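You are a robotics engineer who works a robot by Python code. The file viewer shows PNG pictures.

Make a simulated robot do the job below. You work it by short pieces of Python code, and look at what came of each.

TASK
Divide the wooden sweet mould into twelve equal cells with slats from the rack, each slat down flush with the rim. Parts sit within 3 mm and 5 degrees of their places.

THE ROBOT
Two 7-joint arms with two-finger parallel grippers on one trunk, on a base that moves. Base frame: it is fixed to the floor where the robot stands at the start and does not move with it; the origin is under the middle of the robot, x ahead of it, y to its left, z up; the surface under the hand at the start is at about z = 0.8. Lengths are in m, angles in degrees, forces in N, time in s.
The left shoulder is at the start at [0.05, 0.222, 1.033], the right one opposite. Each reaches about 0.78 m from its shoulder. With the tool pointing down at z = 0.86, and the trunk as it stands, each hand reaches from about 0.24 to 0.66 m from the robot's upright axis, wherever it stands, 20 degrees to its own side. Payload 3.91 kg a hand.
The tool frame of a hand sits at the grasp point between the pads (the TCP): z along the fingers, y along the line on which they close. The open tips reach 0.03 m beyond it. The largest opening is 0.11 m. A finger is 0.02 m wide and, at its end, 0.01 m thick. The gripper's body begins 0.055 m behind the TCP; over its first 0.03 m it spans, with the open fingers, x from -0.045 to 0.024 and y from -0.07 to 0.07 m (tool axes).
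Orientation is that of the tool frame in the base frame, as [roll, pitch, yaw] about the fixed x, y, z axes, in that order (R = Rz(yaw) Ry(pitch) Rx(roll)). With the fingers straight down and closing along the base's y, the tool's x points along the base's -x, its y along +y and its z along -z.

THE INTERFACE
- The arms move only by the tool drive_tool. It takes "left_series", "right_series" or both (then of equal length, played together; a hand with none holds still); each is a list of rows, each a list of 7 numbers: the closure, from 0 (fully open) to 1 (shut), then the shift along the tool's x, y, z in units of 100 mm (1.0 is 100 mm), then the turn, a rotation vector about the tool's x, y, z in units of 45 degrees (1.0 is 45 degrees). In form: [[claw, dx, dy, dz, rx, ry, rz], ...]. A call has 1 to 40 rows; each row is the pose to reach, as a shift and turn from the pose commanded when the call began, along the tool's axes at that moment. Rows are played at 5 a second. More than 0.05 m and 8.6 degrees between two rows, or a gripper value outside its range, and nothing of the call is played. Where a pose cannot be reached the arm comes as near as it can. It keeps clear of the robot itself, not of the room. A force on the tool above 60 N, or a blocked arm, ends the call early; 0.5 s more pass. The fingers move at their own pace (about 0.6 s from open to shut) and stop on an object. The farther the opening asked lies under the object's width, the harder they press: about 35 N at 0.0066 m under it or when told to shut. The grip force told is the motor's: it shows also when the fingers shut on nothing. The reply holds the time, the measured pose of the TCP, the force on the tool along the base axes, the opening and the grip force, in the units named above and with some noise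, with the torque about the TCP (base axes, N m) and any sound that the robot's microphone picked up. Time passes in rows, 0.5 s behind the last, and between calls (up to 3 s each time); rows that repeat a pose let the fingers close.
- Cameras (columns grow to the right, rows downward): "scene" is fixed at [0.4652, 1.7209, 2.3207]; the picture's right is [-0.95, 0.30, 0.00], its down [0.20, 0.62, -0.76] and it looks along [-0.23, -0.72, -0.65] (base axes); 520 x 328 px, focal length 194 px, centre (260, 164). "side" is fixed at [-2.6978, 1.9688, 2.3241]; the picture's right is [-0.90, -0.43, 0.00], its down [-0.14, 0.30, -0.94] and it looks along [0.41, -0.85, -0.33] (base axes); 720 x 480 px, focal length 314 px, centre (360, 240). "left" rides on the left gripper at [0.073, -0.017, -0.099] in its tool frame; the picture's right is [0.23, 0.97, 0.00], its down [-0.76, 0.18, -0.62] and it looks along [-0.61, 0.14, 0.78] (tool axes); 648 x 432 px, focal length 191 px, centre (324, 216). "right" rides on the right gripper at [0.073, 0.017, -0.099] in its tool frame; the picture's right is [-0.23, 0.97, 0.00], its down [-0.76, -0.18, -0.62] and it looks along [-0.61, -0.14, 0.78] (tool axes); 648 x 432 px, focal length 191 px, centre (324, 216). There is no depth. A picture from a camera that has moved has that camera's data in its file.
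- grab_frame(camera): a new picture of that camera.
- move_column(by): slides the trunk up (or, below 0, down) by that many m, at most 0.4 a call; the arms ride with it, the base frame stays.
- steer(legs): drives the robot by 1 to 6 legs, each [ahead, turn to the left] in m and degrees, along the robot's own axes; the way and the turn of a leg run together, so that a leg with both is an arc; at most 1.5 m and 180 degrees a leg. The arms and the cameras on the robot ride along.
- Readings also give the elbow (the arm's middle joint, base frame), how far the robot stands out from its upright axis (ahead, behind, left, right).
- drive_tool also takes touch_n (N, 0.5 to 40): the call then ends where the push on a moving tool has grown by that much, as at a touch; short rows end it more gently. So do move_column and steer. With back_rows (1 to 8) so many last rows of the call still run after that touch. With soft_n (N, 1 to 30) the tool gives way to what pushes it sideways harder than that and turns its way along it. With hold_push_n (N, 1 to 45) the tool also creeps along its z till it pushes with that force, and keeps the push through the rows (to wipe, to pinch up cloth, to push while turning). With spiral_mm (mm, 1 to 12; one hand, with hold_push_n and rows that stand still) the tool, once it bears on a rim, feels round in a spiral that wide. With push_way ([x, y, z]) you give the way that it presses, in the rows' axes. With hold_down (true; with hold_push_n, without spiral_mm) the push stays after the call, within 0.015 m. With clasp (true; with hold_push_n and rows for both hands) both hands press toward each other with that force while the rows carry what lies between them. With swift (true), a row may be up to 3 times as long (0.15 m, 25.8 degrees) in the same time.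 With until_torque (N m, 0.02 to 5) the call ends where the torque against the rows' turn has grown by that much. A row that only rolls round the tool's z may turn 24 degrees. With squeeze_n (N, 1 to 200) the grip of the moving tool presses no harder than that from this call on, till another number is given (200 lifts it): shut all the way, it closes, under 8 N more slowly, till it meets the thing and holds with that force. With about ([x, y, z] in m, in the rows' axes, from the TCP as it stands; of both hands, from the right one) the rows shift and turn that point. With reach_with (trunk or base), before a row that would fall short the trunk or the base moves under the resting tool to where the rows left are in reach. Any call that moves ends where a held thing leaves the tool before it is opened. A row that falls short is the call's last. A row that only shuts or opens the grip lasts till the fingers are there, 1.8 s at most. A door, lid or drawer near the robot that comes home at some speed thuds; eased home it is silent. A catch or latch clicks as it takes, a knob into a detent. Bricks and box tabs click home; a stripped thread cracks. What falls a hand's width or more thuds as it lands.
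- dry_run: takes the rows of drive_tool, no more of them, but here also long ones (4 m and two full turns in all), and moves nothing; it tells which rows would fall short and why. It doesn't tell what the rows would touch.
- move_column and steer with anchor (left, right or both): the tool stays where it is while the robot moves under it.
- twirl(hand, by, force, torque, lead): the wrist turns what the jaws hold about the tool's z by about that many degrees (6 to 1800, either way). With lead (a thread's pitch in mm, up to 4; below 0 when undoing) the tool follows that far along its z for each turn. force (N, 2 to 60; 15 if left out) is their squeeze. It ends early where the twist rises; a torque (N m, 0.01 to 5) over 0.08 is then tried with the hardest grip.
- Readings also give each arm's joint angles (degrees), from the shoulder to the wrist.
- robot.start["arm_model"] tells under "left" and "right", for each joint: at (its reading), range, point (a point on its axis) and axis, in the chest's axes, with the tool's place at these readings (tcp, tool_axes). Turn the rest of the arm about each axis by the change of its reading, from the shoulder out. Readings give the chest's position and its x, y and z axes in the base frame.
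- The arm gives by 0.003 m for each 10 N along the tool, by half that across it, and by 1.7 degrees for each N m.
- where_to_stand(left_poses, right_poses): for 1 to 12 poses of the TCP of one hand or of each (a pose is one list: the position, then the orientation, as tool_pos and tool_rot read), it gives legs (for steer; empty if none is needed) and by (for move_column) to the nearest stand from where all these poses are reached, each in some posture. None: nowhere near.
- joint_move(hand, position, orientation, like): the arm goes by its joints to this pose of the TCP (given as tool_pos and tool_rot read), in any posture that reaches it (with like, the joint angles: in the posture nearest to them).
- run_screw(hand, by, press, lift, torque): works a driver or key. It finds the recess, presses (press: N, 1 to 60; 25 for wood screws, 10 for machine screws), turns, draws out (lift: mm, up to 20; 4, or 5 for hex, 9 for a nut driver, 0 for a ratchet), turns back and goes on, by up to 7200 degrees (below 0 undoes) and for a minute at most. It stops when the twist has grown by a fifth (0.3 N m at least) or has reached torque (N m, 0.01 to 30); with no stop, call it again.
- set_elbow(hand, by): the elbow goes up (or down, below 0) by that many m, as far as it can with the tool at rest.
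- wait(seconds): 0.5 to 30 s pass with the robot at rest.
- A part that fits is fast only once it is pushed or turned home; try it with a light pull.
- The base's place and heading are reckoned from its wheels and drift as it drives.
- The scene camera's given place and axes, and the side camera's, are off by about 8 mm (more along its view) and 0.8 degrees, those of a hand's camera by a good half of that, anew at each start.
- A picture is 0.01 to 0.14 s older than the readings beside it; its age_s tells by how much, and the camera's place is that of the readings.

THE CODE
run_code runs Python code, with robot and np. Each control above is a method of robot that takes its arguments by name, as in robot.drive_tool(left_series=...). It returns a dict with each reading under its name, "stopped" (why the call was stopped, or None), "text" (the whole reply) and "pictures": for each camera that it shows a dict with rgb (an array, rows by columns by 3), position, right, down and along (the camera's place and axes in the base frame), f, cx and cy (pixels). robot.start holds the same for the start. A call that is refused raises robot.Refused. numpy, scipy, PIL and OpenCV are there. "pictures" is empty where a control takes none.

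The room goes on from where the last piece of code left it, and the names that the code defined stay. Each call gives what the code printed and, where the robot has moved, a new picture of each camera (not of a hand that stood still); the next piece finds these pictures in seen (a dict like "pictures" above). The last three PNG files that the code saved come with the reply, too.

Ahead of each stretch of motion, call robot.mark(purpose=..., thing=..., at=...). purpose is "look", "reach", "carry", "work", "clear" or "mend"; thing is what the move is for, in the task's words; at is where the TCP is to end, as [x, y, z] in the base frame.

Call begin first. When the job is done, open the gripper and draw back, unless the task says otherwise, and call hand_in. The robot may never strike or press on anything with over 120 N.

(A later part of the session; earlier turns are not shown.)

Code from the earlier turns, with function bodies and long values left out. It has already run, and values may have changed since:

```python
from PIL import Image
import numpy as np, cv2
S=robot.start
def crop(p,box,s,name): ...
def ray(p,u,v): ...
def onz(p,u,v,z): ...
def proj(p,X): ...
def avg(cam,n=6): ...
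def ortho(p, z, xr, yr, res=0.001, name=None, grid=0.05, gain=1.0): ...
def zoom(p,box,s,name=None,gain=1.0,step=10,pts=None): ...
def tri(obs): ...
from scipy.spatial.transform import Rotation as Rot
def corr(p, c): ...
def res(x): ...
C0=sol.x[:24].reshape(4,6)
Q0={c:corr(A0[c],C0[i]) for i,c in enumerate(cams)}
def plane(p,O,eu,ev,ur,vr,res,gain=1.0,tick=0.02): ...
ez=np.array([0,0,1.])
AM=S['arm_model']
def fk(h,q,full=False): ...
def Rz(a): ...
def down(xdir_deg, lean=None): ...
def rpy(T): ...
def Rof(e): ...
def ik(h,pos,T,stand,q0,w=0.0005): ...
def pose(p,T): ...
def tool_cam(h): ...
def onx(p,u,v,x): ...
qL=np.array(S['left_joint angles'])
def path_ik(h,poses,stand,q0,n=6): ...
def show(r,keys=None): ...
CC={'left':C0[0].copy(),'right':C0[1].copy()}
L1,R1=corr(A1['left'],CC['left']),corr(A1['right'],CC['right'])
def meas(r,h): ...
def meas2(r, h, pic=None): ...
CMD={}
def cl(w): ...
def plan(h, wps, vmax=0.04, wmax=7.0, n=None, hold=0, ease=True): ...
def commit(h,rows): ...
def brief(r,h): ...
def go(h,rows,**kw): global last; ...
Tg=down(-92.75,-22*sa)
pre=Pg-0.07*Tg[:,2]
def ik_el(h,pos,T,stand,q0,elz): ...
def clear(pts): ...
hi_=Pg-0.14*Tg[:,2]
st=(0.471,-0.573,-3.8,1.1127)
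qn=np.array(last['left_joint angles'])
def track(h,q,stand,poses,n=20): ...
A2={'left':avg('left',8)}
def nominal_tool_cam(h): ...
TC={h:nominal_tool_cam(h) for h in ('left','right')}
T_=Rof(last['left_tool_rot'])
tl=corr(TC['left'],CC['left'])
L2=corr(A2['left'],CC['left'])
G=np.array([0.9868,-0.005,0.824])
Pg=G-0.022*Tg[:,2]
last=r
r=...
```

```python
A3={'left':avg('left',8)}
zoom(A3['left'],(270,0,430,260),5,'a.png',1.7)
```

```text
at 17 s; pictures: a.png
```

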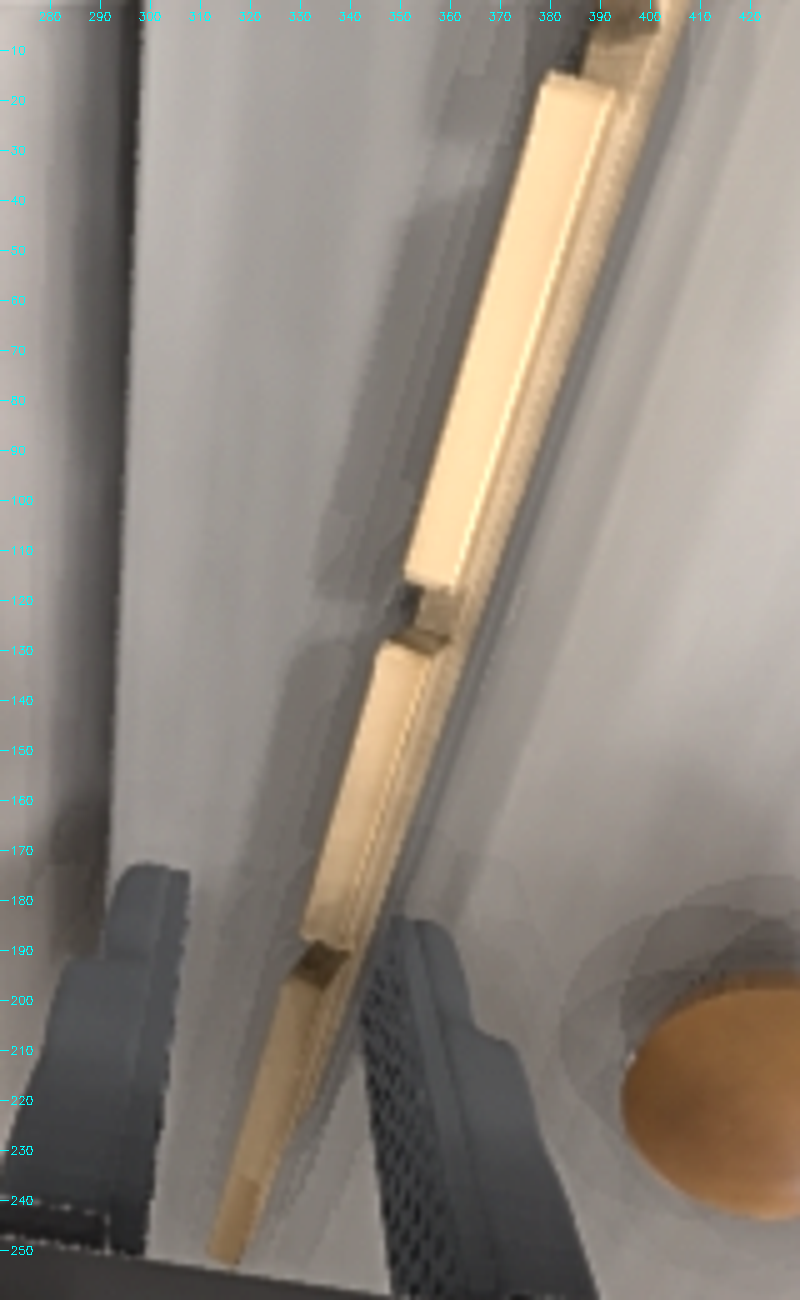

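```python
L3=corr(A3['left'],CC['left'])
o=[('n1 far edge',(386,16.2),(329.3,82.6)),('n2 near edge',(356,116.8),(320.5,132)),('n2 far edge',(351,129.5),(318,138.5)),('n3 near',(335,188.5),(311.5,174.8)),('end',(314.5,252),(301.7,221.5))]
for nm,a,b in o:
    print(nm,onz(L3,*a,0.832),tri([(L3,*a),(L2,*b)]))
print('thickness',onz(L3,364.5,64,0.832)-onz(L3,376.5,67,0.832))
p_,T_=meas2(last,'left',A3['left']); print(p_,CMD['left'][0])
c=(onz(L3,356,116.8,0.832)+onz(L3,351,129.5,0.832))/2; print(c,T_.T@(c-p_), Tg.T@(c-Pg))
```

```text
n1 far edge [ 0.9672 -0.1108  0.832 ] (array([ 0.93  , -0.0741,  1.0009]), [array([ -88.1, -152.1]), array([-13.5, -16.8])])
n2 near edge [ 0.9695 -0.0578  0.832 ] (array([ 0.9189, -0.0765,  1.0394]), [array([-21.1, -68.1]), array([-37.1, -96.4])])
n2 far edge [ 0.9708 -0.0485  0.832 ] (array([ 0.9204, -0.0761,  1.0336]), [array([-17.9, -87.8]), array([-24.8, -93.5])])
n3 near [0.9719 0.0042 0.832 ] (array([0.9716, 0.0127, 0.8597]), [array([-12.2,  21.8]), array([  8.2, -15.4])])
end [0.9777 0.0966 0.832 ] (array([1.0069, 0.1879, 0.7657]), [array([-7.3,  3.2]), array([ 6.1, -2.5])])
thickness [ 0.0081 -0.0002  0.    ]
[ 0.9629 -0.0051  0.8871] [ 0.9617 -0.0038  0.8861]
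[ 0.9702 -0.0532  0.832 ] [0.0476 0.0117 0.0548] [0.0489 0.0103 0.0092]
at 17 s; pictures: none, as the robot has not moved
```

```python
print(A3['left']['position'],seen['left']['position'],A2['left']['position'])
print(A3['left']['along'],A2['left']['along'])
a=ortho(L2,0.81,(0.7,1.08),(-0.2,0.2),0.0008,gain=1.4); b=ortho(L3,0.81,(0.7,1.08),(-0.2,0.2),0.0008,gain=1.4); c=ortho(corr(seen['left'],CC['left']),0.81,(0.7,1.08),(-0.2,0.2),0.0008,gain=1.4)
Image.fromarray(np.hstack([a,b,c])).save('a.png')
Image.fromarray(np.hstack([A3['left']['rgb'],seen['left']['rgb']])).save('b.png')
print(seen['left']['age_s'],A3['left']['age_s'])
```

```text
[ 0.9381 -0.0772  0.9854] [ 0.9381 -0.0773  0.9854] [ 0.8986 -0.0704  1.0709]
[ 0.1927  0.5987 -0.7774] [ 0.1891  0.6009 -0.7766]
0.021 0.02
at 17 s; pictures: a.png, b.png
```

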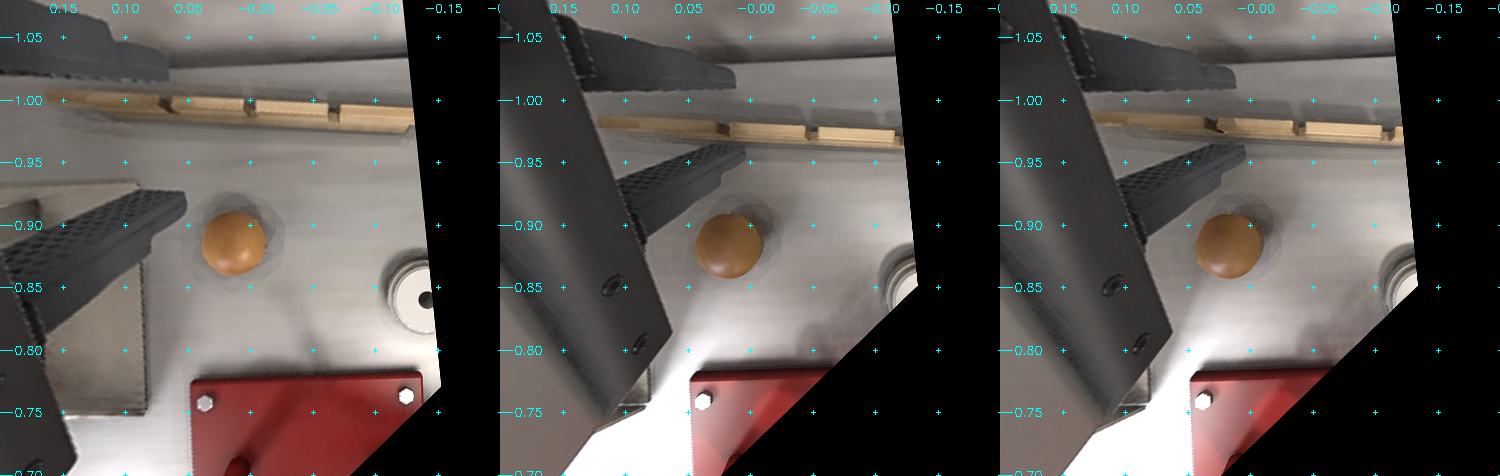

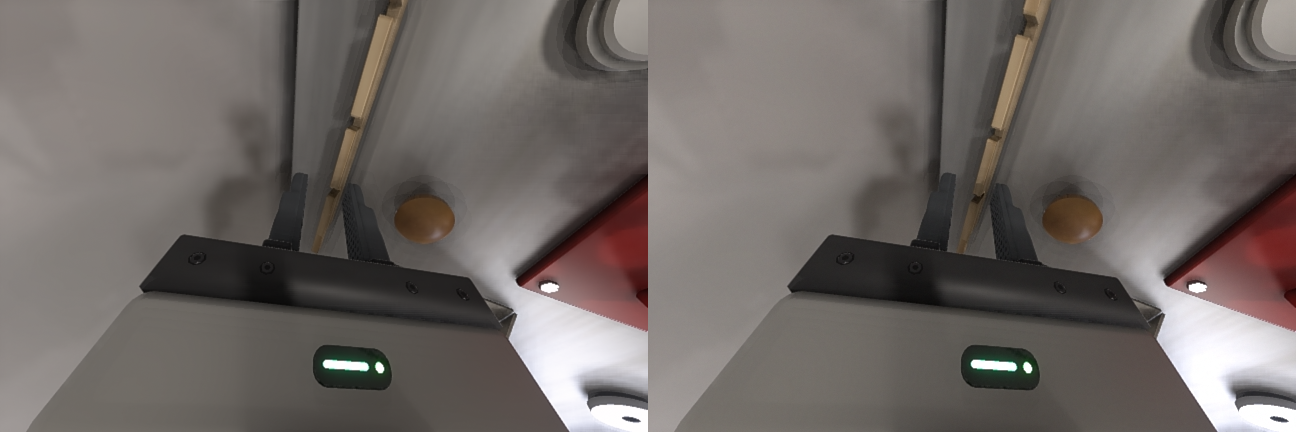

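```python
B={c:avg(c,6) for c in ('left','right','scene')}
print(np.abs(B['left']['rgb'].astype(float)-A3['left']['rgb']).max(), np.abs(B['left']['rgb'].astype(float)-A3['left']['rgb']).mean())
zoom(B['left'],(270,0,430,260),4,'a.png',1.7)
zoom(B['right'],(440,0,648,140),5,'b.png',1.2)
zoom(B['scene'],(140,110,260,260),7,'c.png',1.8)
```

```text
6.0 1.4001212181832037
at 17 s; pictures: a.png, b.png, c.png
```

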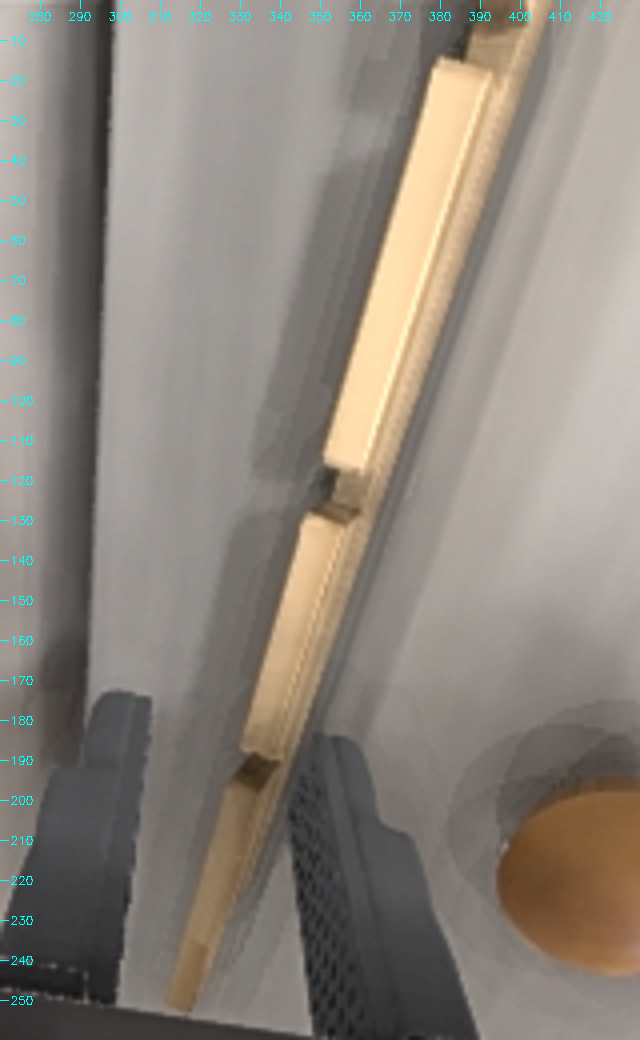

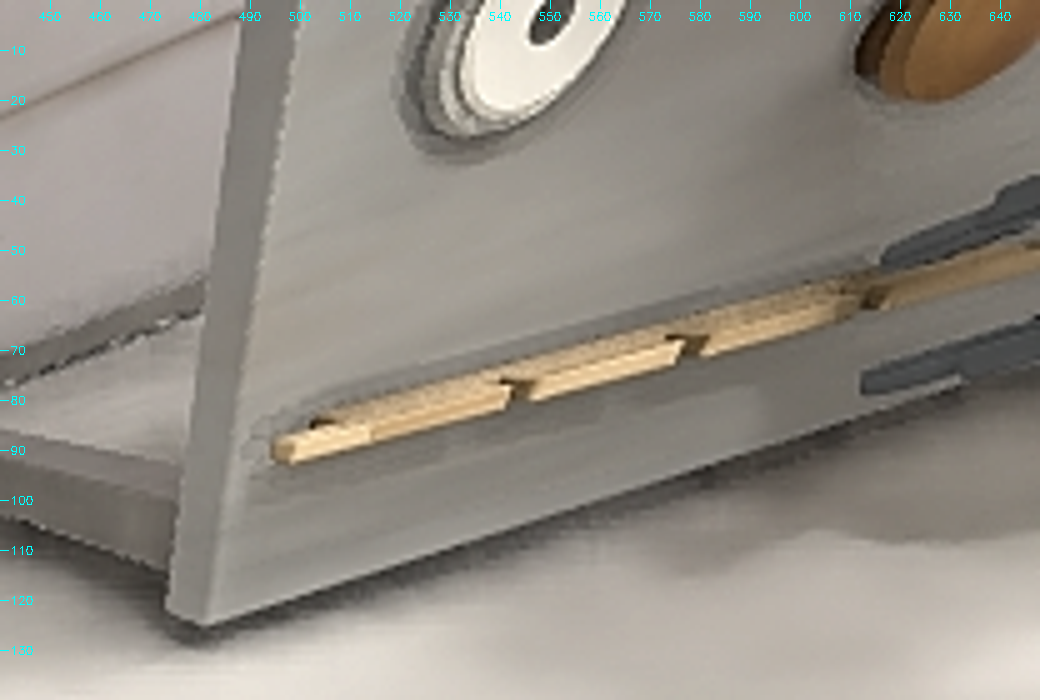

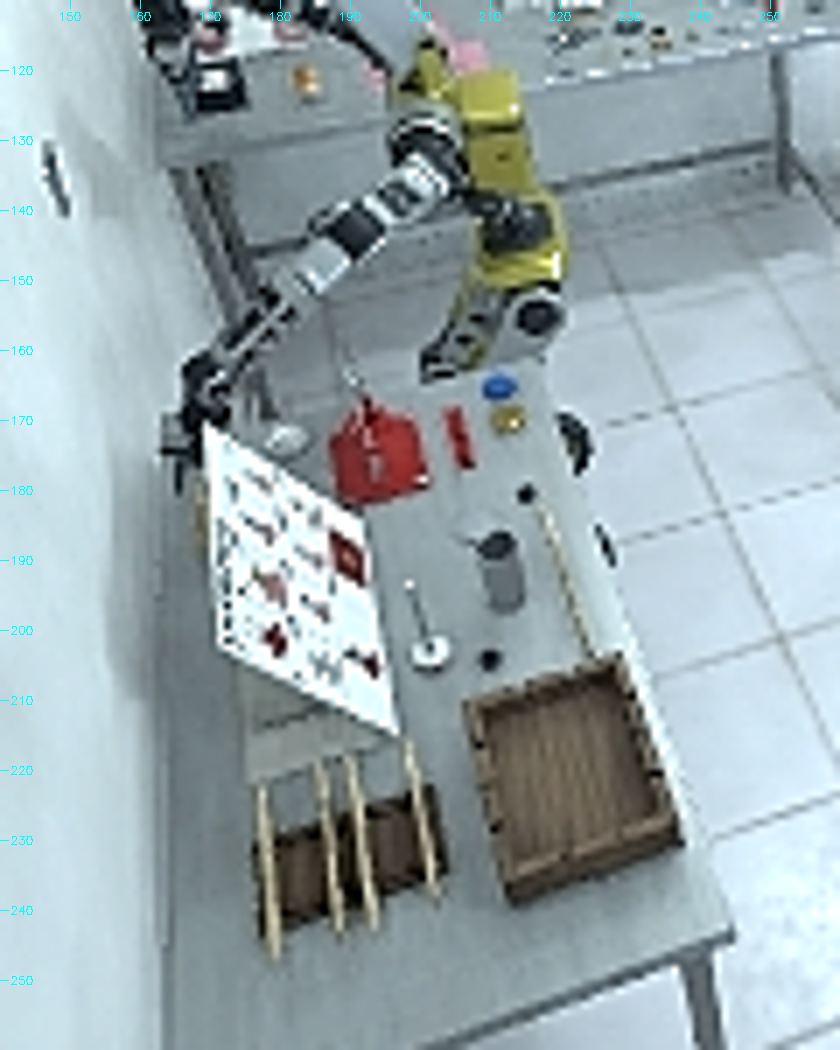

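```python
L3=corr(B['left'],CC['left']); R3=corr(B['right'],CC['right'])
print(tri([(L3,353.5,123),(R3,579,69.7)]),tri([(L3,332.7,192.7),(R3,615,60)]))
for uv in [(499,91.3),(544.3,79.2),(579,69.7),(615,60)]: print(onz(R3,*uv,0.832))
e=np.array([onz(L3,*uv,0.832) for uv in [(386,16.2),(356,116.8),(351,129.5),(335,188.5),(314.5,252)]]); k=np.polyfit(e[:,1],e[:,0],1); print(np.degrees(k[0]),np.polyval(k,-0.053))
print('foot',[onz(L3,*uv,0.8) for uv in [(406,10),(332,221)]])
ya=np.radians(87.1); sa=np.array([np.cos(ya),np.sin(ya),0])
Tg=down(-92.9,-14*sa); G=np.array([0.9705,-0.053,0.823]); Pg=G-0.021*Tg[:,2]; print(Pg)
track('left',np.array(last['left_joint angles']),st,[(Pg-0.035*Tg[:,2],Tg),(Pg,Tg)])
```

```text
(array([ 0.9665, -0.054 ,  0.8369]), [array([3.3, 1.3]), array([-0.6,  1.5])]) (array([0.9689, 0.0063, 0.8376]), [array([2.9, 1.4]), array([-1. ,  1.8])])
[ 0.9599 -0.1984  0.832 ]
[ 0.9634 -0.1117  0.832 ]
[ 0.9654 -0.0491  0.832 ]
[0.9678 0.0128 0.832 ]
2.8375605186275394 0.9699645668508428
foot [array([ 0.9613, -0.1213,  0.8   ]), array([0.9726, 0.0665, 0.8   ])]
[ 0.9654 -0.0527  0.8434]
   -> [ 0.957 -0.052  0.877] [-43. 124.  -3.  76. 140. -41.  71.] 0.0 [ 0.6785 -0.1156  1.2197] [0.139 0.172]
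   -> [ 0.965 -0.053  0.843] [-53. 124.   3.  72. 142. -38.  69.] 0.0 [ 0.6956 -0.1174  1.1973] [0.124 0.164]
at 17 s; pictures: none, as the robot has not moved
```

```python
G=np.array([0.969,-0.052,0.822]); Pg=G-0.021*Tg[:,2]
robot.mark(purpose="reach",thing="long slat by the wall",at=[float(v) for v in Pg])
rows=plan('left',[(Pg-0.033*Tg[:,2],Tg,cl(0.028)),(Pg,Tg,cl(0.026))],vmax=0.015)
e=rows[-1][1:]
rows+=[[cl(0.018)]+e,[cl(0.011)]+e,[1.0]+e]
r=go('left',rows)
```

```text
left t 20.1 stopped None pos [0.9634, -0.0522, 0.8426] rot [-166.2, 0.1, -92.9] F [0.8, -0.9, 0.3] M [0.03, 0.0, 0.01] w 0.0073 g 34.5 
  q [-53.3, 122.9, 4.3, 71.7, 140.3, -38.5, 70.1] elbow [0.6931, -0.1157, 1.1962] chest [0.471, -0.5716, 1.1136] cmd [ 0.9639 -0.0517  0.8424] [-166.     0.   -92.9]
   left_mean force [-0.11, 0.14, -0.05]
   right_mean force [-0.1, 0.2, 0.01]
   left joints allow a turn about the tool's z of [250.0, -110.0]
at 20 s; pictures: scene, left, side
```

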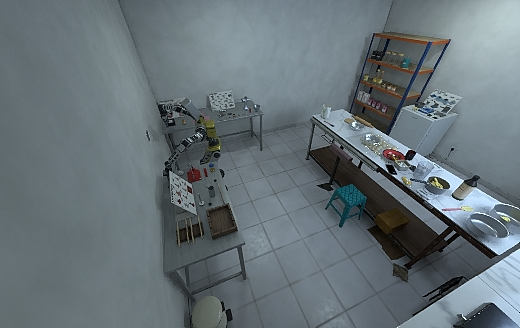

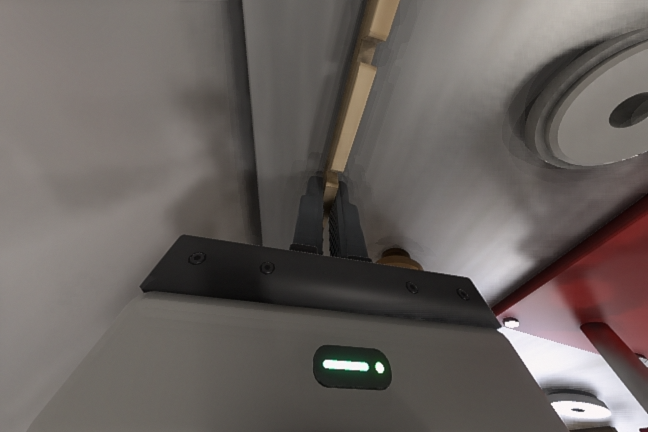

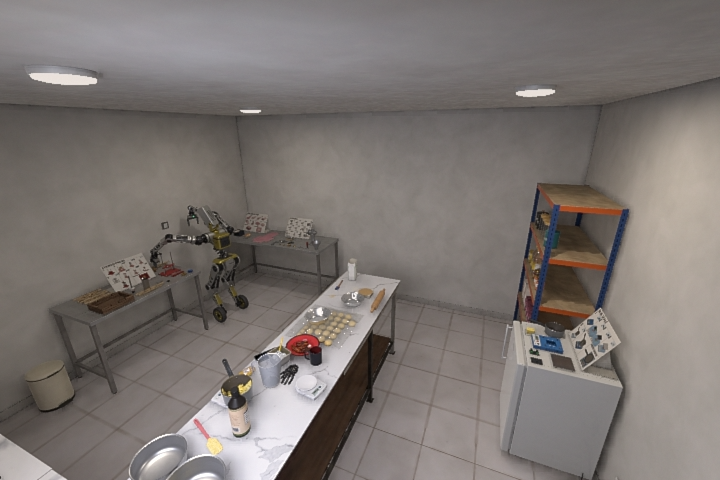

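```python
H1={'left':avg('left',8),'right':avg('right',6)}
Sc,Sd,L,R=Q0['scene'],Q0['side'],Q0['left'],Q0['right']
top,e=tri([(R,496.7,162),(Sc,210.6,187.8)]); print('cyl top',top,e)
print([onz(R,*uv,top[2]) for uv in [(479.5,168),(514,155),(503,148.5),(490,175.5)]])
print('cyl base',[onz(L,*uv,0.8) for uv in [(278.5,210.5),(267,217),(291,221)]])
print('mould', [onz(L,*uv,0.856) for uv in [(506,223.7),(381.5,207)]],onz(R,575.5,165.5,0.856))
qn=np.array(last['left_joint angles'])
def sim(h,q,stand,poses,n=8,verbose=False):
    x,y,hd,zc=stand; p,T=fk(h,q); p=Rz(hd)@p+[x,y,zc]; T=Rz(hd)@T; worst=0; mz=9; lo,hi=np.array(AM[h]['range']).T; out=[]
    for p1,T1 in poses:
        rv=Rot.from_matrix(T1@T.T).as_rotvec(); w=0
        for s in np.linspace(0,1,n+1)[1:]:
            q,e,el=ik(h,p+(np.array(p1)-p)*s,Rot.from_rotvec(rv*s).as_matrix()@T,stand,q,w=0.02); w=max(w,e); mz=min(mz,el[2])
        p,T=np.array(p1),T1; out.append(round(w))
        if verbose: print('   ',p.round(3),q.round(0),round(e,1),round(w,1),el.round(3))
    return out,round(mz,2),q
Tc=down(-75.2); Pc=np.array([0.79,-0.265,1.14])
o,mz,qc=sim('left',qn,st,[(Pg+[-0.01,-0.01,0.08],Tg),(Pc,Tc)],n=12,verbose=True)
TY=down(-86.4); TX=down(183.6)
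def seq():
    s=[([0.542,0.67,0.95],TY),([0.542,0.67,0.866],TY),([0.542,0.67,0.93],TY)]
    for rk,y in (((0.69,0.68),0.73),((0.80,0.686),0.606),((0.87,0.695),0.668)):
        s+=[([*rk,0.92],TY),([*rk,0.852],TY),([*rk,0.93],TY),([0.51,y,0.92],TX),([0.51,y,0.866],TX),([0.51,y,0.92],TX)]
    return s
import time
for stand in [(0.225,0.45,-15,1.1127),(0.24,0.38,-10,1.1127),(0.25,0.35,-5,1.1127),(0.21,0.36,-25,1.1127),(0.25,0.40,0,1.1127)]:
    t=time.time(); o,mz,_=sim('left',qc,stand,seq(),n=4); print(stand,o,mz,round(time.time()-t))
```

```text
cyl top [0.5471 0.3243 0.9083] [array([-0.4,  1.1]), array([0.2, 0. ])]
[array([0.5507, 0.2961, 0.9083]), array([0.5373, 0.3508, 0.9083]), array([0.5196, 0.327 , 0.9083]), array([0.5725, 0.3205, 0.9083])]
cyl base [array([0.5149, 0.3227, 0.8   ]), array([0.5412, 0.2971, 0.8   ]), array([0.5405, 0.3555, 0.8   ])]
mould [array([0.3953, 0.8008, 0.856 ]), array([0.415 , 0.5262, 0.856 ])] [0.6253 0.5387 0.856 ]
    [ 0.954 -0.062  0.922] [-33. 125.  -6.  80. 138. -45.  74.] 0.0 0.0 [ 0.661 -0.118  1.245]
    [ 0.79  -0.265  1.14 ] [ 12. 147.  -0. 116. 147. -81. 122.] 0.0 0.0 [ 0.513 -0.191  1.361]
(0.225, 0.45, -15, 1.1127) [3, 4, 4, 0, 0, 0, 12, 12, 12, 0, 0, 0, 18, 17, 18, 0, 15, 9, 20, 20, 20] 1.2 8
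(0.24, 0.38, -10, 1.1127) [0, 0, 0, 0, 0, 0, 0, 0, 0, 0, 0, 0, 19, 18, 19, 2, 19, 13, 11, 11, 11] 1.2 6
(0.25, 0.35, -5, 1.1127) [0, 0, 0, 0, 0, 0, 0, 0, 0, 0, 0, 0, 13, 12, 13, 12, 29, 23, 2, 1, 2] 1.2 9
(0.21, 0.36, -25, 1.1127) [0, 0, 0, 0, 0, 0, 0, 0, 0, 0, 0, 0, 24, 23, 24, 0, 0, 0, 7, 7, 7] 1.05 6
(0.25, 0.4, 0, 1.1127) [0, 0, 0, 0, 0, 0, 0, 0, 0, 0, 17, 11, 4, 4, 4, 34, 53, 46, 2, 2, 2] 1.17 6
at 20 s; pictures: none, as the robot has not moved
```

```python
hd=np.radians(-3.8); ex=np.array([np.cos(hd),np.sin(hd),0]); eyy=np.array([-np.sin(hd),np.cos(hd),0]); O=np.array([0.474,-0.555,0])
Sc2=corr(B['scene'],C0[2]); Sd2=corr(avg('side',8),C0[3])
Image.fromarray(np.hstack([plane(Sc2,O+0.17*eyy,ex,ez,(-0.4,0.5),(0.3,1.5),0.0015,1.8,0.1),plane(Sd2,O+0.17*eyy,ex,ez,(-0.4,0.5),(0.3,1.5),0.0015,1.5,0.1)])).save('a.png')
Image.fromarray(np.hstack([plane(Sd2,O-0.13*ex,eyy,ez,(-0.45,0.45),(0.0,1.5),0.0015,1.5,0.1),plane(Sd,-0.13*np.array([1,0,0]),[0,1,0],ez,(-0.45,0.45),(0.0,1.5),0.0015,1.5,0.1)])).save('b.png')
zoom(H1['left'],(270,0,430,260),4,'c.png',1.7)
```

```text
at 20 s; pictures: a.png, b.png, c.png
```

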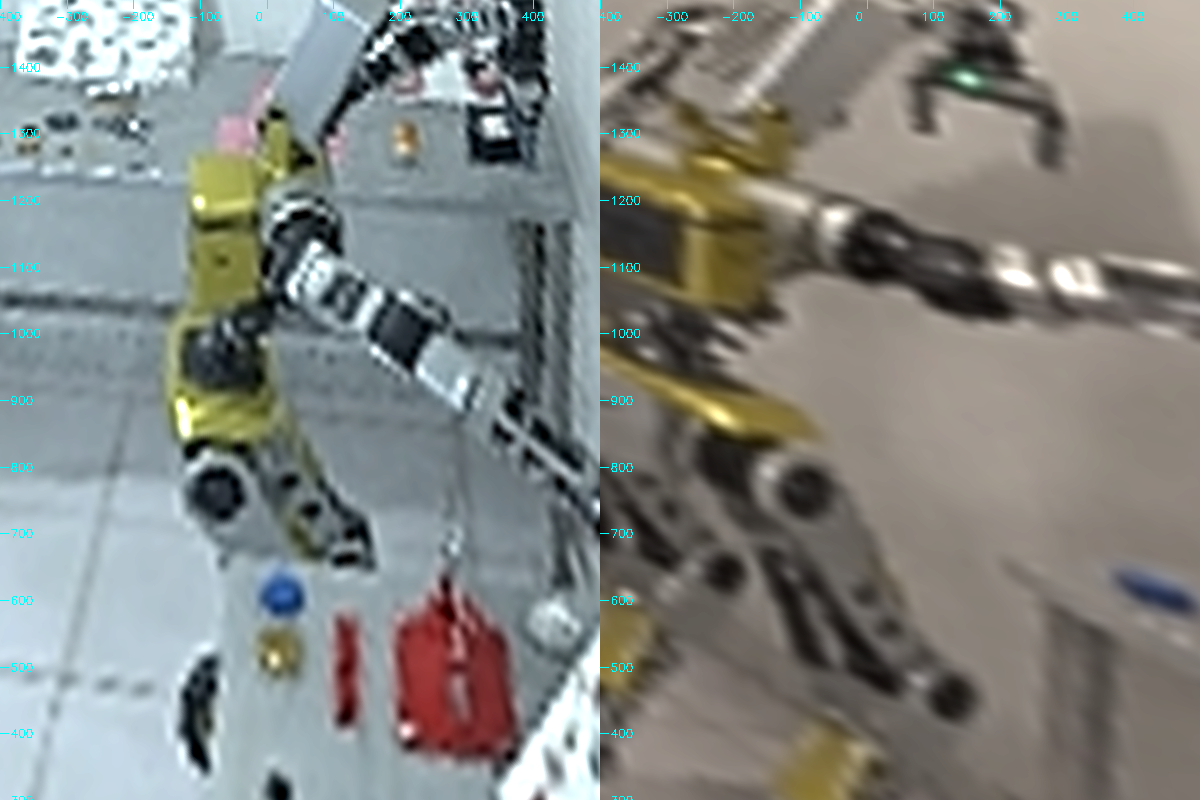

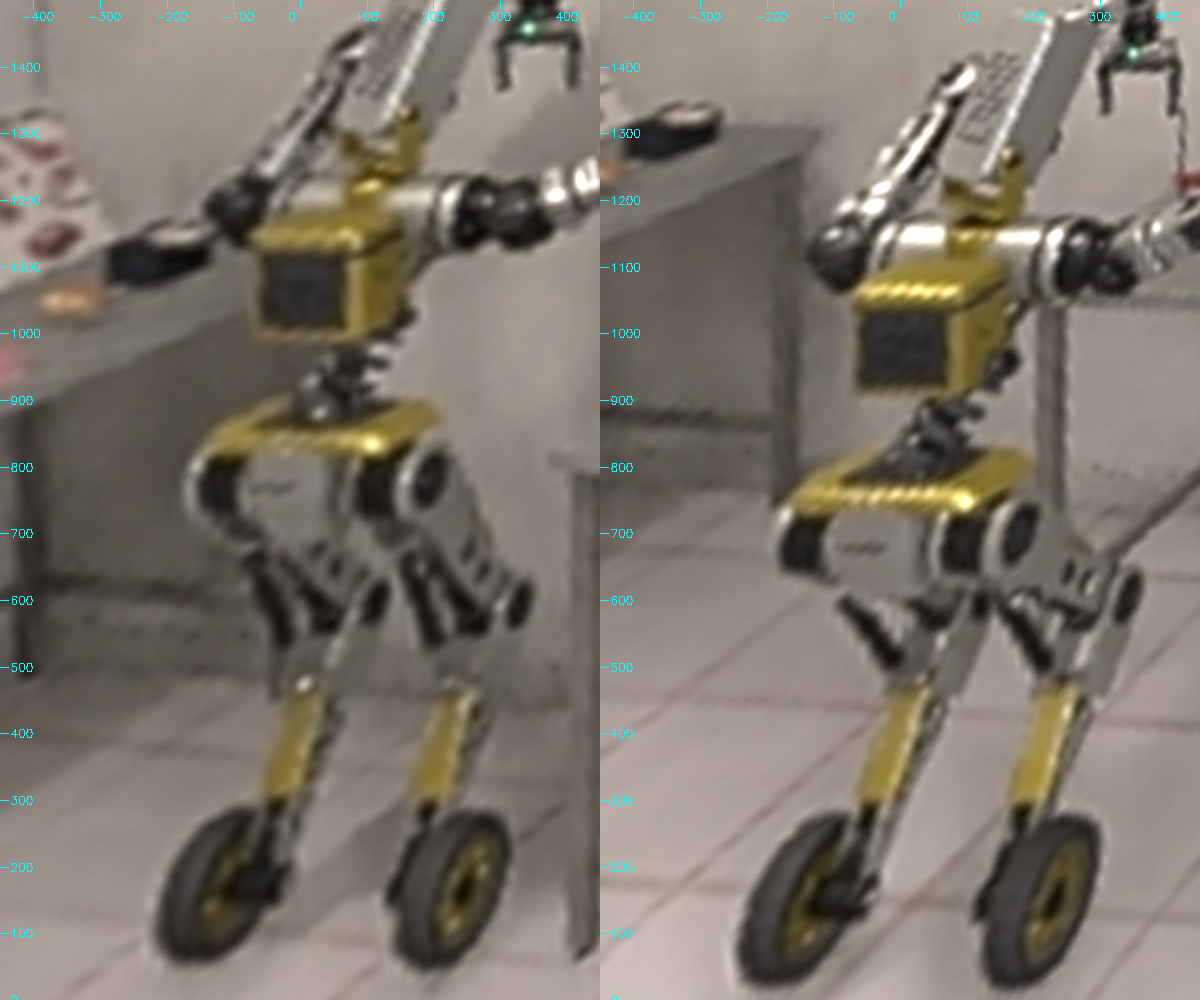

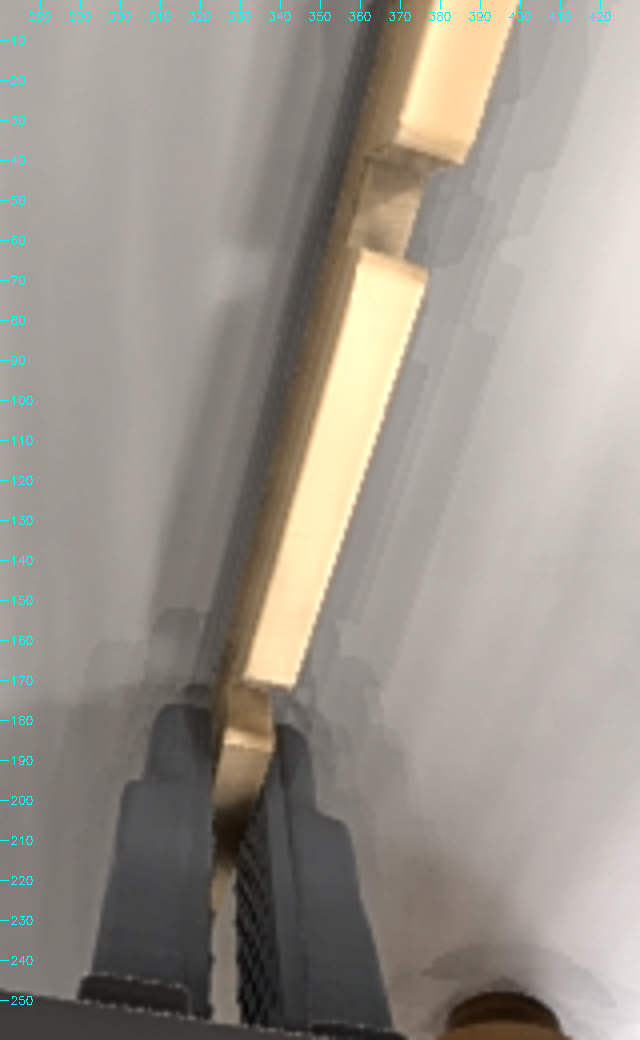

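```python
_M={h:dict(a=np.array(AM[h]['axis'])/np.linalg.norm(AM[h]['axis'],axis=1)[:,None],p=np.array(AM[h]['point']),at=np.array(AM[h]['at']),tcp=np.array(AM[h]['tcp']),T=np.array(AM[h]['tool_axes']).T,lim=np.array(AM[h]['range'])) for h in AM}
for h in _M:
    _M[h]['K']=[np.array([[0,-a[2],a[1]],[a[2],0,-a[0]],[-a[1],a[0],0]]) for a in _M[h]['a']]
    U,_,Vt=np.linalg.svd(_M[h]['T']); _M[h]['T']=U@Vt
def fkj(h,q):
    m=_M[h]; Rm=np.eye(3); t=np.zeros(3); pts=np.zeros((7,3)); ax=np.zeros((7,3)); d=np.radians(q-m['at'])
    for i in range(7):
        pts[i]=Rm@m['p'][i]+t; ax[i]=Rm@m['a'][i]; K=m['K'][i]
        Ri=np.eye(3)+np.sin(d[i])*K+(1-np.cos(d[i]))*K@K
        t=t+Rm@(m['p'][i]-Ri@m['p'][i]); Rm=Rm@Ri
    p=Rm@m['tcp']+t
    J=np.vstack([np.cross(ax,p-pts).T,ax.T*0.12])
    return p,Rm@m['T'],pts,J
def ik(h,pos,T,stand,q0,w=None):
    x,y,hd,zc=stand; Rb=Rz(hd); pc=Rb.T@(np.array(pos)-[x,y,zc]); Tc_=Rb.T@T; lo,hi=_M[h]['lim'].T; q=np.array(q0,float)
    for it in range(25):
        p,t,pts,J=fkj(h,q); E=Tc_@t.T; e=np.r_[pc-p,0.06*np.array([E[2,1]-E[1,2],E[0,2]-E[2,0],E[1,0]-E[0,1]])]
        if np.linalg.norm(e)<1e-4: break
        free=np.ones(7,bool)
        for k in range(3):
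            Jf=J*free; dq=np.degrees(Jf.T@np.linalg.solve(Jf@Jf.T+1e-4*np.eye(6),e))
            bad=((q<=lo+1e-6)&(dq<0))|((q>=hi-1e-6)&(dq>0))
            if not (bad&free).any(): break
            free&=~bad
        q=np.clip(q+dq*min(1,10/max(1e-9,np.abs(dq).max())),lo,hi)
    return q,np.linalg.norm(e)*1000,Rb@pts[3]+[x,y,zc]
print([round(np.linalg.norm(fkj('left',np.array([0,90,0,a,0,0,0.]))[2][5]-_M['left']['p'][1]),3) for a in (2,10,20,30,45,130,135,140,144)])
def leanT(xdeg,a):
    return down(xdeg)@Rot.from_euler('y',a,degrees=True).as_matrix()   # a>0: fingers point toward the tool's +x
def seq(a):
    TYl,TXl=leanT(-86.4,a),leanT(183.6,a)
    s=[([0.542,0.67,0.93],TY),([0.542,0.67,0.866],TY),([0.542,0.67,0.92],TY)]
    for rk,y in (((0.69,0.68),0.73),((0.80,0.686),0.668),((0.87,0.695),0.606)):
        s+=[([*rk,0.91],TYl),([*rk,0.852],TYl),([*rk,0.92],TYl),([0.51,y,0.92],TXl),([0.51,y,0.866],TXl),([0.51,y,0.92],TXl)]
    return s
def stand_for(sh,hd,z):
    o=Rz(hd)@[0.05,0.2222,0]; return (round(sh[0]-o[0],3),round(sh[1]-o[1],3),hd,z)
def with_elbow(h,q,dz):
    p,T=fk(h,q); z0=fk(h,q,True)[2][3][2]
    for z in np.linspace(z0,z0+dz,8)[1:]: q,e,pts=ik_el(h,p,T,(0,0,0,0),q,z)
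    return q
print(qc.round(0)); qlow=with_elbow('left',qc,-0.15); print(qlow.round(0))
for a in (0,15):
  for sh in [(0.30,0.70),(0.315,0.74),(0.31,0.62)]:
    for hd in (0,-20,-35):
      for z in (1.1127,1.19):
        sd=stand_for(sh,hd,z)
        o,mz,_=sim('left',qc,sd,seq(a),n=4); print(a,sd,max(o),o,mz)
```

```text
[np.float64(0.586), np.float64(0.587), np.float64(0.584), np.float64(0.576), np.float64(0.556), np.float64(0.284), np.float64(0.261), np.float64(0.238), np.float64(0.219)]
[ 12. 147.  -0. 116. 147. -81. 122.]
[ -21.  108.   57.  116.  123. -112.  153.]
0 (np.float64(0.25), np.float64(0.478), 0, 1.1127) 69 [0, 4, 1, 0, 0, 0, 4, 3, 4, 20, 36, 30, 4, 3, 4, 52, 69, 63, 13, 0, 0] 1.19
0 (np.float64(0.25), np.float64(0.478), 0, 1.19) 107 [6, 14, 12, 1, 29, 20, 0, 0, 0, 43, 72, 62, 10, 2, 0, 77, 107, 97, 34, 31, 24] 1.26
0 (np.float64(0.177), np.float64(0.508), -20, 1.1127) 30 [0, 1, 0, 0, 0, 0, 4, 3, 4, 0, 0, 0, 4, 3, 4, 15, 30, 25, 0, 0, 0] 1.2
0 (np.float64(0.177), np.float64(0.508), -20, 1.19) 65 [4, 13, 11, 0, 0, 0, 0, 0, 0, 3, 31, 21, 0, 0, 0, 37, 65, 56, 0, 0, 0] 1.27
0 (np.float64(0.132), np.float64(0.547), -35, 1.1127) 19 [0, 0, 0, 0, 0, 0, 4, 4, 4, 0, 0, 0, 4, 3, 4, 5, 19, 14, 0, 0, 0] 1.19
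0 (np.float64(0.132), np.float64(0.547), -35, 1.19) 51 [2, 11, 9, 0, 0, 0, 0, 0, 0, 0, 16, 7, 0, 0, 0, 25, 51, 42, 0, 0, 0] 1.26
0 (np.float64(0.265), np.float64(0.518), 0, 1.1127) 73 [4, 15, 13, 0, 5, 0, 13, 12, 13, 26, 43, 37, 6, 6, 6, 55, 73, 67, 21, 21, 17] 1.19
0 (np.float64(0.265), np.float64(0.518), 0, 1.19) 111 [17, 26, 22, 13, 41, 31, 5, 2, 5, 50, 79, 69, 20, 22, 15, 81, 111, 101, 43, 54, 47] 1.27
0 (np.float64(0.192), np.float64(0.548), -20, 1.1127) 29 [0, 10, 8, 0, 0, 0, 13, 12, 13, 0, 0, 0, 6, 6, 6, 14, 29, 24, 0, 0, 0] 1.2
0 (np.float64(0.192), np.float64(0.548), -20, 1.19) 64 [12, 21, 19, 6, 0, 0, 5, 2, 5, 5, 32, 23, 0, 0, 0, 36, 64, 55, 0, 13, 6] 1.27
0 (np.float64(0.147), np.float64(0.587), -35, 1.1127) 14 [0, 7, 5, 0, 0, 0, 13, 13, 13, 0, 0, 0, 6, 6, 6, 0, 14, 9, 0, 0, 0] 1.19
0 (np.float64(0.147), np.float64(0.587), -35, 1.19) 47 [9, 17, 16, 2, 0, 0, 5, 2, 5, 0, 15, 5, 0, 0, 0, 21, 47, 38, 0, 0, 0] 1.27
0 (np.float64(0.26), np.float64(0.398), 0, 1.1127) 48 [0, 0, 0, 0, 0, 0, 0, 0, 0, 0, 12, 7, 7, 7, 7, 32, 48, 42, 10, 10, 10] 1.18
0 (np.float64(0.26), np.float64(0.398), 0, 1.19) 84 [0, 0, 0, 0, 1, 0, 0, 0, 0, 19, 47, 38, 0, 0, 0, 55, 84, 74, 8, 0, 2] 1.27
0 (np.float64(0.187), np.float64(0.428), -20, 1.1127) 20 [0, 0, 0, 0, 0, 0, 0, 0, 0, 0, 0, 0, 7, 7, 7, 5, 20, 15, 10, 10, 10] 1.2
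0 (np.float64(0.187), np.float64(0.428), -20, 1.19) 57 [0, 0, 0, 0, 0, 0, 0, 0, 0, 0, 19, 9, 0, 0, 0, 27, 57, 45, 2, 0, 2] 1.26
0 (np.float64(0.142), np.float64(0.467), -35, 1.1127) 11 [0, 0, 0, 0, 0, 0, 0, 0, 0, 0, 0, 0, 7, 7, 7, 0, 11, 7, 10, 10, 10] 1.17
0 (np.float64(0.142), np.float64(0.467), -35, 1.19) 40 [0, 0, 0, 0, 0, 0, 0, 0, 0, 0, 4, 0, 0, 0, 0, 17, 40, 33, 2, 0, 2] 1.15
15 (np.float64(0.25), np.float64(0.478), 0, 1.1127) 62 [0, 4, 1, 0, 0, 0, 0, 0, 0, 8, 25, 19, 0, 0, 0, 43, 62, 55, 9, 0, 0] 1.19
15 (np.float64(0.25), np.float64(0.478), 0, 1.19) 102 [6, 14, 12, 0, 17, 6, 0, 0, 0, 33, 65, 54, 5, 3, 0, 70, 102, 91, 31, 32, 25] 1.27
15 (np.float64(0.177), np.float64(0.508), -20, 1.1127) 28 [0, 1, 0, 0, 0, 0, 0, 0, 0, 0, 0, 0, 0, 0, 0, 12, 28, 22, 0, 0, 0] 1.15
15 (np.float64(0.177), np.float64(0.508), -20, 1.19) 63 [4, 13, 11, 0, 0, 0, 0, 0, 0, 0, 28, 19, 0, 0, 0, 35, 63, 54, 0, 0, 0] 1.23
15 (np.float64(0.132), np.float64(0.547), -35, 1.1127) 0 [0, 0, 0, 0, 0, 0, 0, 0, 0, 0, 0, 0, 0, 0, 0, 0, 0, 0, 0, 0, 0] 0.99
15 (np.float64(0.132), np.float64(0.547), -35, 1.19) 49 [2, 11, 9, 0, 0, 0, 0, 0, 0, 0, 13, 5, 0, 0, 0, 24, 49, 40, 0, 0, 0] 1.23
15 (np.float64(0.265), np.float64(0.518), 0, 1.1127) 63 [4, 15, 13, 0, 0, 0, 0, 0, 0, 11, 29, 23, 0, 0, 0, 44, 63, 57, 13, 19, 15] 1.19
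15 (np.float64(0.265), np.float64(0.518), 0, 1.19) 104 [17, 26, 22, 7, 27, 16, 0, 0, 0, 38, 70, 59, 11, 21, 14, 72, 104, 94, 36, 53, 46] 1.27
15 (np.float64(0.192), np.float64(0.548), -20, 1.1127) 22 [0, 10, 8, 0, 0, 0, 0, 0, 0, 0, 0, 0, 0, 0, 0, 8, 22, 17, 0, 0, 0] 1.19
15 (np.float64(0.192), np.float64(0.548), -20, 1.19) 60 [12, 21, 19, 4, 0, 0, 0, 0, 0, 0, 26, 16, 0, 0, 0, 30, 60, 50, 0, 9, 1] 1.26
15 (np.float64(0.147), np.float64(0.587), -35, 1.1127) 12 [0, 7, 5, 0, 0, 0, 0, 0, 0, 0, 0, 0, 0, 0, 0, 0, 12, 7, 0, 0, 0] 1.18
15 (np.float64(0.147), np.float64(0.587), -35, 1.19) 45 [9, 17, 16, 1, 0, 0, 0, 0, 0, 0, 11, 2, 0, 0, 0, 18, 45, 36, 0, 0, 0] 1.23
15 (np.float64(0.26), np.float64(0.398), 0, 1.1127) 44 [0, 0, 0, 0, 0, 0, 0, 0, 0, 0, 7, 1, 0, 0, 0, 27, 44, 38, 0, 0, 0] 1.16
15 (np.float64(0.26), np.float64(0.398), 0, 1.19) 81 [0, 0, 0, 0, 0, 0, 0, 0, 0, 14, 43, 34, 0, 0, 0, 52, 81, 71, 11, 0, 0] 1.26
15 (np.float64(0.187), np.float64(0.428), -20, 1.1127) 23 [0, 0, 0, 0, 0, 0, 0, 0, 0, 0, 0, 0, 0, 0, 0, 9, 23, 18, 0, 0, 0] 1.13
15 (np.float64(0.187), np.float64(0.428), -20, 1.19) 56 [0, 0, 0, 0, 0, 0, 0, 0, 0, 0, 0, 0, 0, 0, 0, 30, 56, 47, 0, 0, 0] 1.04
15 (np.float64(0.142), np.float64(0.467), -35, 1.1127) 0 [0, 0, 0, 0, 0, 0, 0, 0, 0, 0, 0, 0, 0, 0, 0, 0, 0, 0, 0, 0, 0] 0.99
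15 (np.float64(0.142), np.float64(0.467), -35, 1.19) 2 [0, 0, 0, 0, 0, 0, 0, 0, 0, 0, 0, 0, 0, 0, 0, 0, 2, 0, 0, 0, 0] 1.09
at 20 s; pictures: none, as the robot has not moved
```

```python
qRn=np.array(last['right_joint angles'])
# left: lower the elbow at a lower hand pose
def prep_left(sd,elz):
    o,mz,q=sim('left',qc,sd,[([0.542,0.67,0.95],TY)],n=8)
    p,T,pts=fk('left',q,True); z0=pts[3][2]
    for z in np.linspace(z0,elz-sd[3],25)[1:]: q,e,pts=ik_el('left',p,T,(0,0,0,0),q,z)
    return q
def rseq(xd):
    T1=down(xd,[0,-12,0]); T0=down(xd)
    return [([0.445,0.341,0.92],T1),([0.457,0.341,0.843],T1),([0.44,0.341,0.93],T0),([0.478,0.665,0.93],T0),([0.478,0.665,0.866],T0)]
for sh,hd,z in [((0.31,0.64),-15,1.1127),((0.31,0.70),-15,1.1127),((0.31,0.70),-20,1.1127),((0.31,0.66),-20,1.16),((0.31,0.70),-5,1.1127)]:
    sd=stand_for(sh,hd,z); print(sd)
    q=prep_left(sd,1.08); print('  q',q.round(0))
    for a in (0,15):
        o,mz,_=sim('left',q,sd,seq(a),n=5); print('  left',a,o,mz)
    for xd in (-86.4,93.6):
        o,mz,q2=sim('right',qRn,sd,rseq(xd),n=8); print('  right',xd,o,mz,q2.round(0))
```

```text
(np.float64(0.204), np.float64(0.438), -15, 1.1127)
  q [ 155.   92. -147.  141.   95.  -96.  159.]
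  left 0 [0, 0, 0, 0, 0, 0, 0, 0, 0, 0, 0, 0, 9, 9, 9, 0, 0, 0, 9, 8, 9] 1.01
  left 15 [0, 0, 0, 0, 0, 0, 0, 0, 0, 0, 0, 0, 0, 0, 0, 0, 0, 0, 0, 0, 0] 1.05
  right -86.4 [0, 0, 0, 67, 69] 1.0 [ 74. -23. -94.  82.  75. -75.   5.]
  right 93.6 [0, 16, 10, 63, 62] 0.99 [ 61. -23. -85.  84.  62. -82. 172.]
(np.float64(0.204), np.float64(0.498), -15, 1.1127)
  q [-66. 104.  72. 140.  98. -88. 172.]
  left 0 [0, 4, 2, 0, 0, 0, 9, 9, 9, 0, 0, 0, 9, 9, 9, 17, 32, 28, 0, 0, 0] 1.15
  left 15 [0, 4, 2, 0, 0, 0, 0, 0, 0, 0, 0, 0, 0, 0, 0, 11, 27, 22, 0, 0, 0] 1.15
  right -86.4 [0, 0, 0, 26, 28] 1.03 [ 70. -23. -89.  85.  71. -90.   0.]
  right 93.6 [0, 0, 0, 52, 52] 0.92 [ 63. -23. -84.  85.  64. -94. 172.]
(np.float64(0.187), np.float64(0.508), -20, 1.1127)
  q [-66.  99.  72. 140.  97. -90. 172.]
  left 0 [1, 3, 1, 0, 0, 0, 9, 9, 9, 0, 0, 0, 9, 9, 9, 10, 25, 21, 0, 0, 0] 1.14
  left 15 [1, 3, 1, 0, 0, 0, 0, 0, 0, 0, 0, 0, 0, 0, 0, 6, 23, 18, 0, 0, 0] 1.14
  right -86.4 [0, 0, 0, 38, 38] 1.03 [ 69. -23. -88.  84.  70. -88.  -5.]
  right 93.6 [0, 0, 0, 36, 36] 1.01 [ 65. -23. -86.  85.  66. -90. 172.]
(np.float64(0.187), np.float64(0.468), -20, 1.16)
  q [ 143.   94. -147.  141.   85.  -89.  163.]
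  left 0 [0, 0, 0, 0, 0, 0, 1, 0, 1, 0, 0, 0, 7, 5, 7, 0, 0, 0, 3, 2, 3] 1.08
  left 15 [0, 0, 0, 0, 0, 0, 0, 0, 0, 0, 0, 0, 0, 0, 0, 0, 0, 0, 0, 0, 0] 1.11
  right -86.4 [0, 0, 0, 64, 58] 1.01 [ 64. -23. -97.  82.  65. -73.  -5.]
  right 93.6 [0, 0, 0, 54, 61] 1.01 [ 52. -23. -87.  79.  53. -88. 168.]
(np.float64(0.241), np.float64(0.483), -5, 1.1127)
  q [-66. 115.  71. 141.  99. -84. 172.]
  left 0 [0, 5, 3, 0, 0, 0, 9, 9, 9, 4, 19, 15, 9, 9, 9, 35, 52, 47, 3, 0, 0] 1.17
  left 15 [0, 5, 3, 0, 0, 0, 0, 0, 0, 0, 9, 4, 0, 0, 0, 27, 44, 39, 0, 0, 0] 1.17
  right -86.4 [33, 32, 20, 10, 10] 1.02 [ 73. -23. -91.  88.  74. -92.  12.]
  right 93.6 [33, 38, 30, 27, 34] 1.15 [ 100.  -23. -108.   85.  113.  -62.  172.]
at 20 s; pictures: none, as the robot has not moved
```

```python
def margin(h,q): 
    lo,hi=_M[h]['lim'].T; return np.minimum(q-lo,hi-q).round(0)
for sd in [(0.10,0.52,0,1.1127),(0.10,0.50,3.6,1.1127),(0.11,0.46,5,1.1127),(0.09,0.55,-8,1.1127)]:
    print(sd)
    x,y,hd,z=sd
    # carry pose = over the far long slot at this stand
    pr=Rz(-hd)@(np.array([0.542,0.67,0])-[x,y,0]); Pc=Rz(st[2])@pr+[st[0],st[1],1.12]; Tc=Rz(st[2]-hd)@TY
    o,mz,q=sim('left',qn,st,[(Pg+[-0.01,-0.01,0.08],Tg),(Pc,Tc)],n=12); print('  carry',Pc,o,q.round(0))
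    o,mz,q=sim('left',q,sd,[([0.542,0.67,0.93],TY),([0.542,0.67,0.866],TY)],n=8); print('  left',o,mz,q.round(0))
    o,mz,q2=sim('right',qRn,sd,rseq(-86.4),n=8); print('  right',o,mz,q2.round(0))
    o,mz,q=sim('left',q,sd,[([0.542,0.67,0.93],TY),([0.55,0.85,0.98],leanT(-86.4,15))],n=8); print('  left away',o,mz,q.round(0))
    d=(0.315-(Rz(hd)@[0.05,0.2222,0])[0]-x)/np.cos(np.radians(hd)); sb=(x+d*np.cos(np.radians(hd)),y+d*np.sin(np.radians(hd)),hd,z); print('  B',np.round(sb,3),round(d,3))
    o,mz,_=sim('left',q,sb,seq(15)[3:],n=6); print('  short',o,mz)
    p,T,pts=fk('left',q,True); q3=q.copy()
    for zz in np.linspace(pts[3][2],-0.06,25)[1:]: q3,e,pts=ik_el('left',p,T,(0,0,0,0),q3,zz)
    o,mz,_=sim('left',q3,sb,seq(15)[3:],n=6); print('  short low elbow',q3.round(0),o,mz)
```

```text
(0.1, 0.52, 0, 1.1127)
  carry [ 0.922  -0.4526  1.12  ] [0, 0] [-51. 147.  73.  89. 122. -96. 147.]
  left [0, 11] 1.21 [-66. 147.  48. 105. 104. -54. 154.]
  right [0, 0, 0, 0, 0] 1.08 [ 85. -12. -96.  73.  87. -84.  -8.]
  left away [0, 0] 1.18 [-57. 116.  56.  94. 117. -78. 117.]
  B [0.265 0.52  0.    1.113] 0.165
  short [0, 0, 0, 0, 0, 0, 12, 30, 26, 0, 0, 0, 45, 64, 60, 22, 21, 18] 1.18
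  short low elbow [-66. 114.  68.  94. 113. -82. 119.] [0, 0, 0, 0, 0, 0, 12, 30, 26, 0, 0, 0, 45, 64, 60, 22, 21, 18] 1.16
(0.1, 0.5, 3.6, 1.1127)
  carry [ 0.9312 -0.4613  1.12  ] [0, 2] [ -64.  147.   90.   87.  112. -104.  147.]
  left [2, 17] 1.21 [-66. 147.  48. 104. 104. -52. 150.]
  right [0, 0, 0, 0, 0] 1.08 [ 85. -12. -96.  71.  87. -84.  -6.]
  left away [2, 0] 1.18 [-63. 120.  62.  88. 117. -80. 113.]
  B [0.279 0.511 3.6   1.113] 0.179
  short [0, 0, 0, 0, 0, 0, 19, 38, 34, 2, 0, 0, 53, 73, 68, 29, 25, 22] 1.18
  short low elbow [-66. 119.  66.  88. 115. -81. 113.] [0, 0, 0, 0, 0, 0, 19, 38, 34, 2, 0, 0, 53, 73, 68, 29, 25, 22] 1.17
(0.11, 0.46, 5, 1.1127)
  carry [ 0.93   -0.4316  1.12  ] [0, 0] [-45. 147.  62.  88. 127. -92. 135.]
  left [0, 4] 1.2 [-66. 147.  46. 102. 106. -57. 145.]
  right [0, 0, 0, 0, 0] 1.08 [ 85. -19. -96.  63.  88. -84.  -7.]
  left away [0, 0] 1.19 [-56. 121.  51.  84. 122. -79. 104.]
  B [0.285 0.475 5.    1.113] 0.175
  short [0, 0, 0, 0, 0, 0, 13, 31, 26, 0, 0, 0, 47, 66, 62, 23, 10, 7] 1.18
  short low elbow [-66. 118.  66.  84. 115. -83. 107.] [0, 0, 0, 0, 0, 0, 13, 31, 26, 0, 0, 0, 47, 66, 62, 23, 10, 7] 1.17
(0.09, 0.55, -8, 1.1127)
  carry [ 0.913  -0.4202  1.12  ] [0, 0] [-36. 147.  52.  93. 132. -87. 146.]
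  left [0, 0] 1.22 [-63. 147.  42. 105. 107. -55. 159.]
  right [0, 0, 0, 0, 0] 1.08 [ 85. -17. -96.  69.  87. -84. -16.]
  left away [0, 0] 1.18 [-42. 108.  41. 101. 115. -77. 122.]
  B [ 0.235  0.53  -8.     1.113] 0.146
  short [0, 0, 0, 0, 0, 0, 0, 10, 6, 0, 0, 0, 26, 44, 40, 4, 3, 0] 1.17
  short low elbow [-66. 103.  72. 101. 108. -85. 125.] [0, 0, 0, 0, 0, 0, 0, 10, 6, 0, 0, 0, 26, 44, 40, 4, 3, 0] 1.15
at 20 s; pictures: none, as the robot has not moved
```

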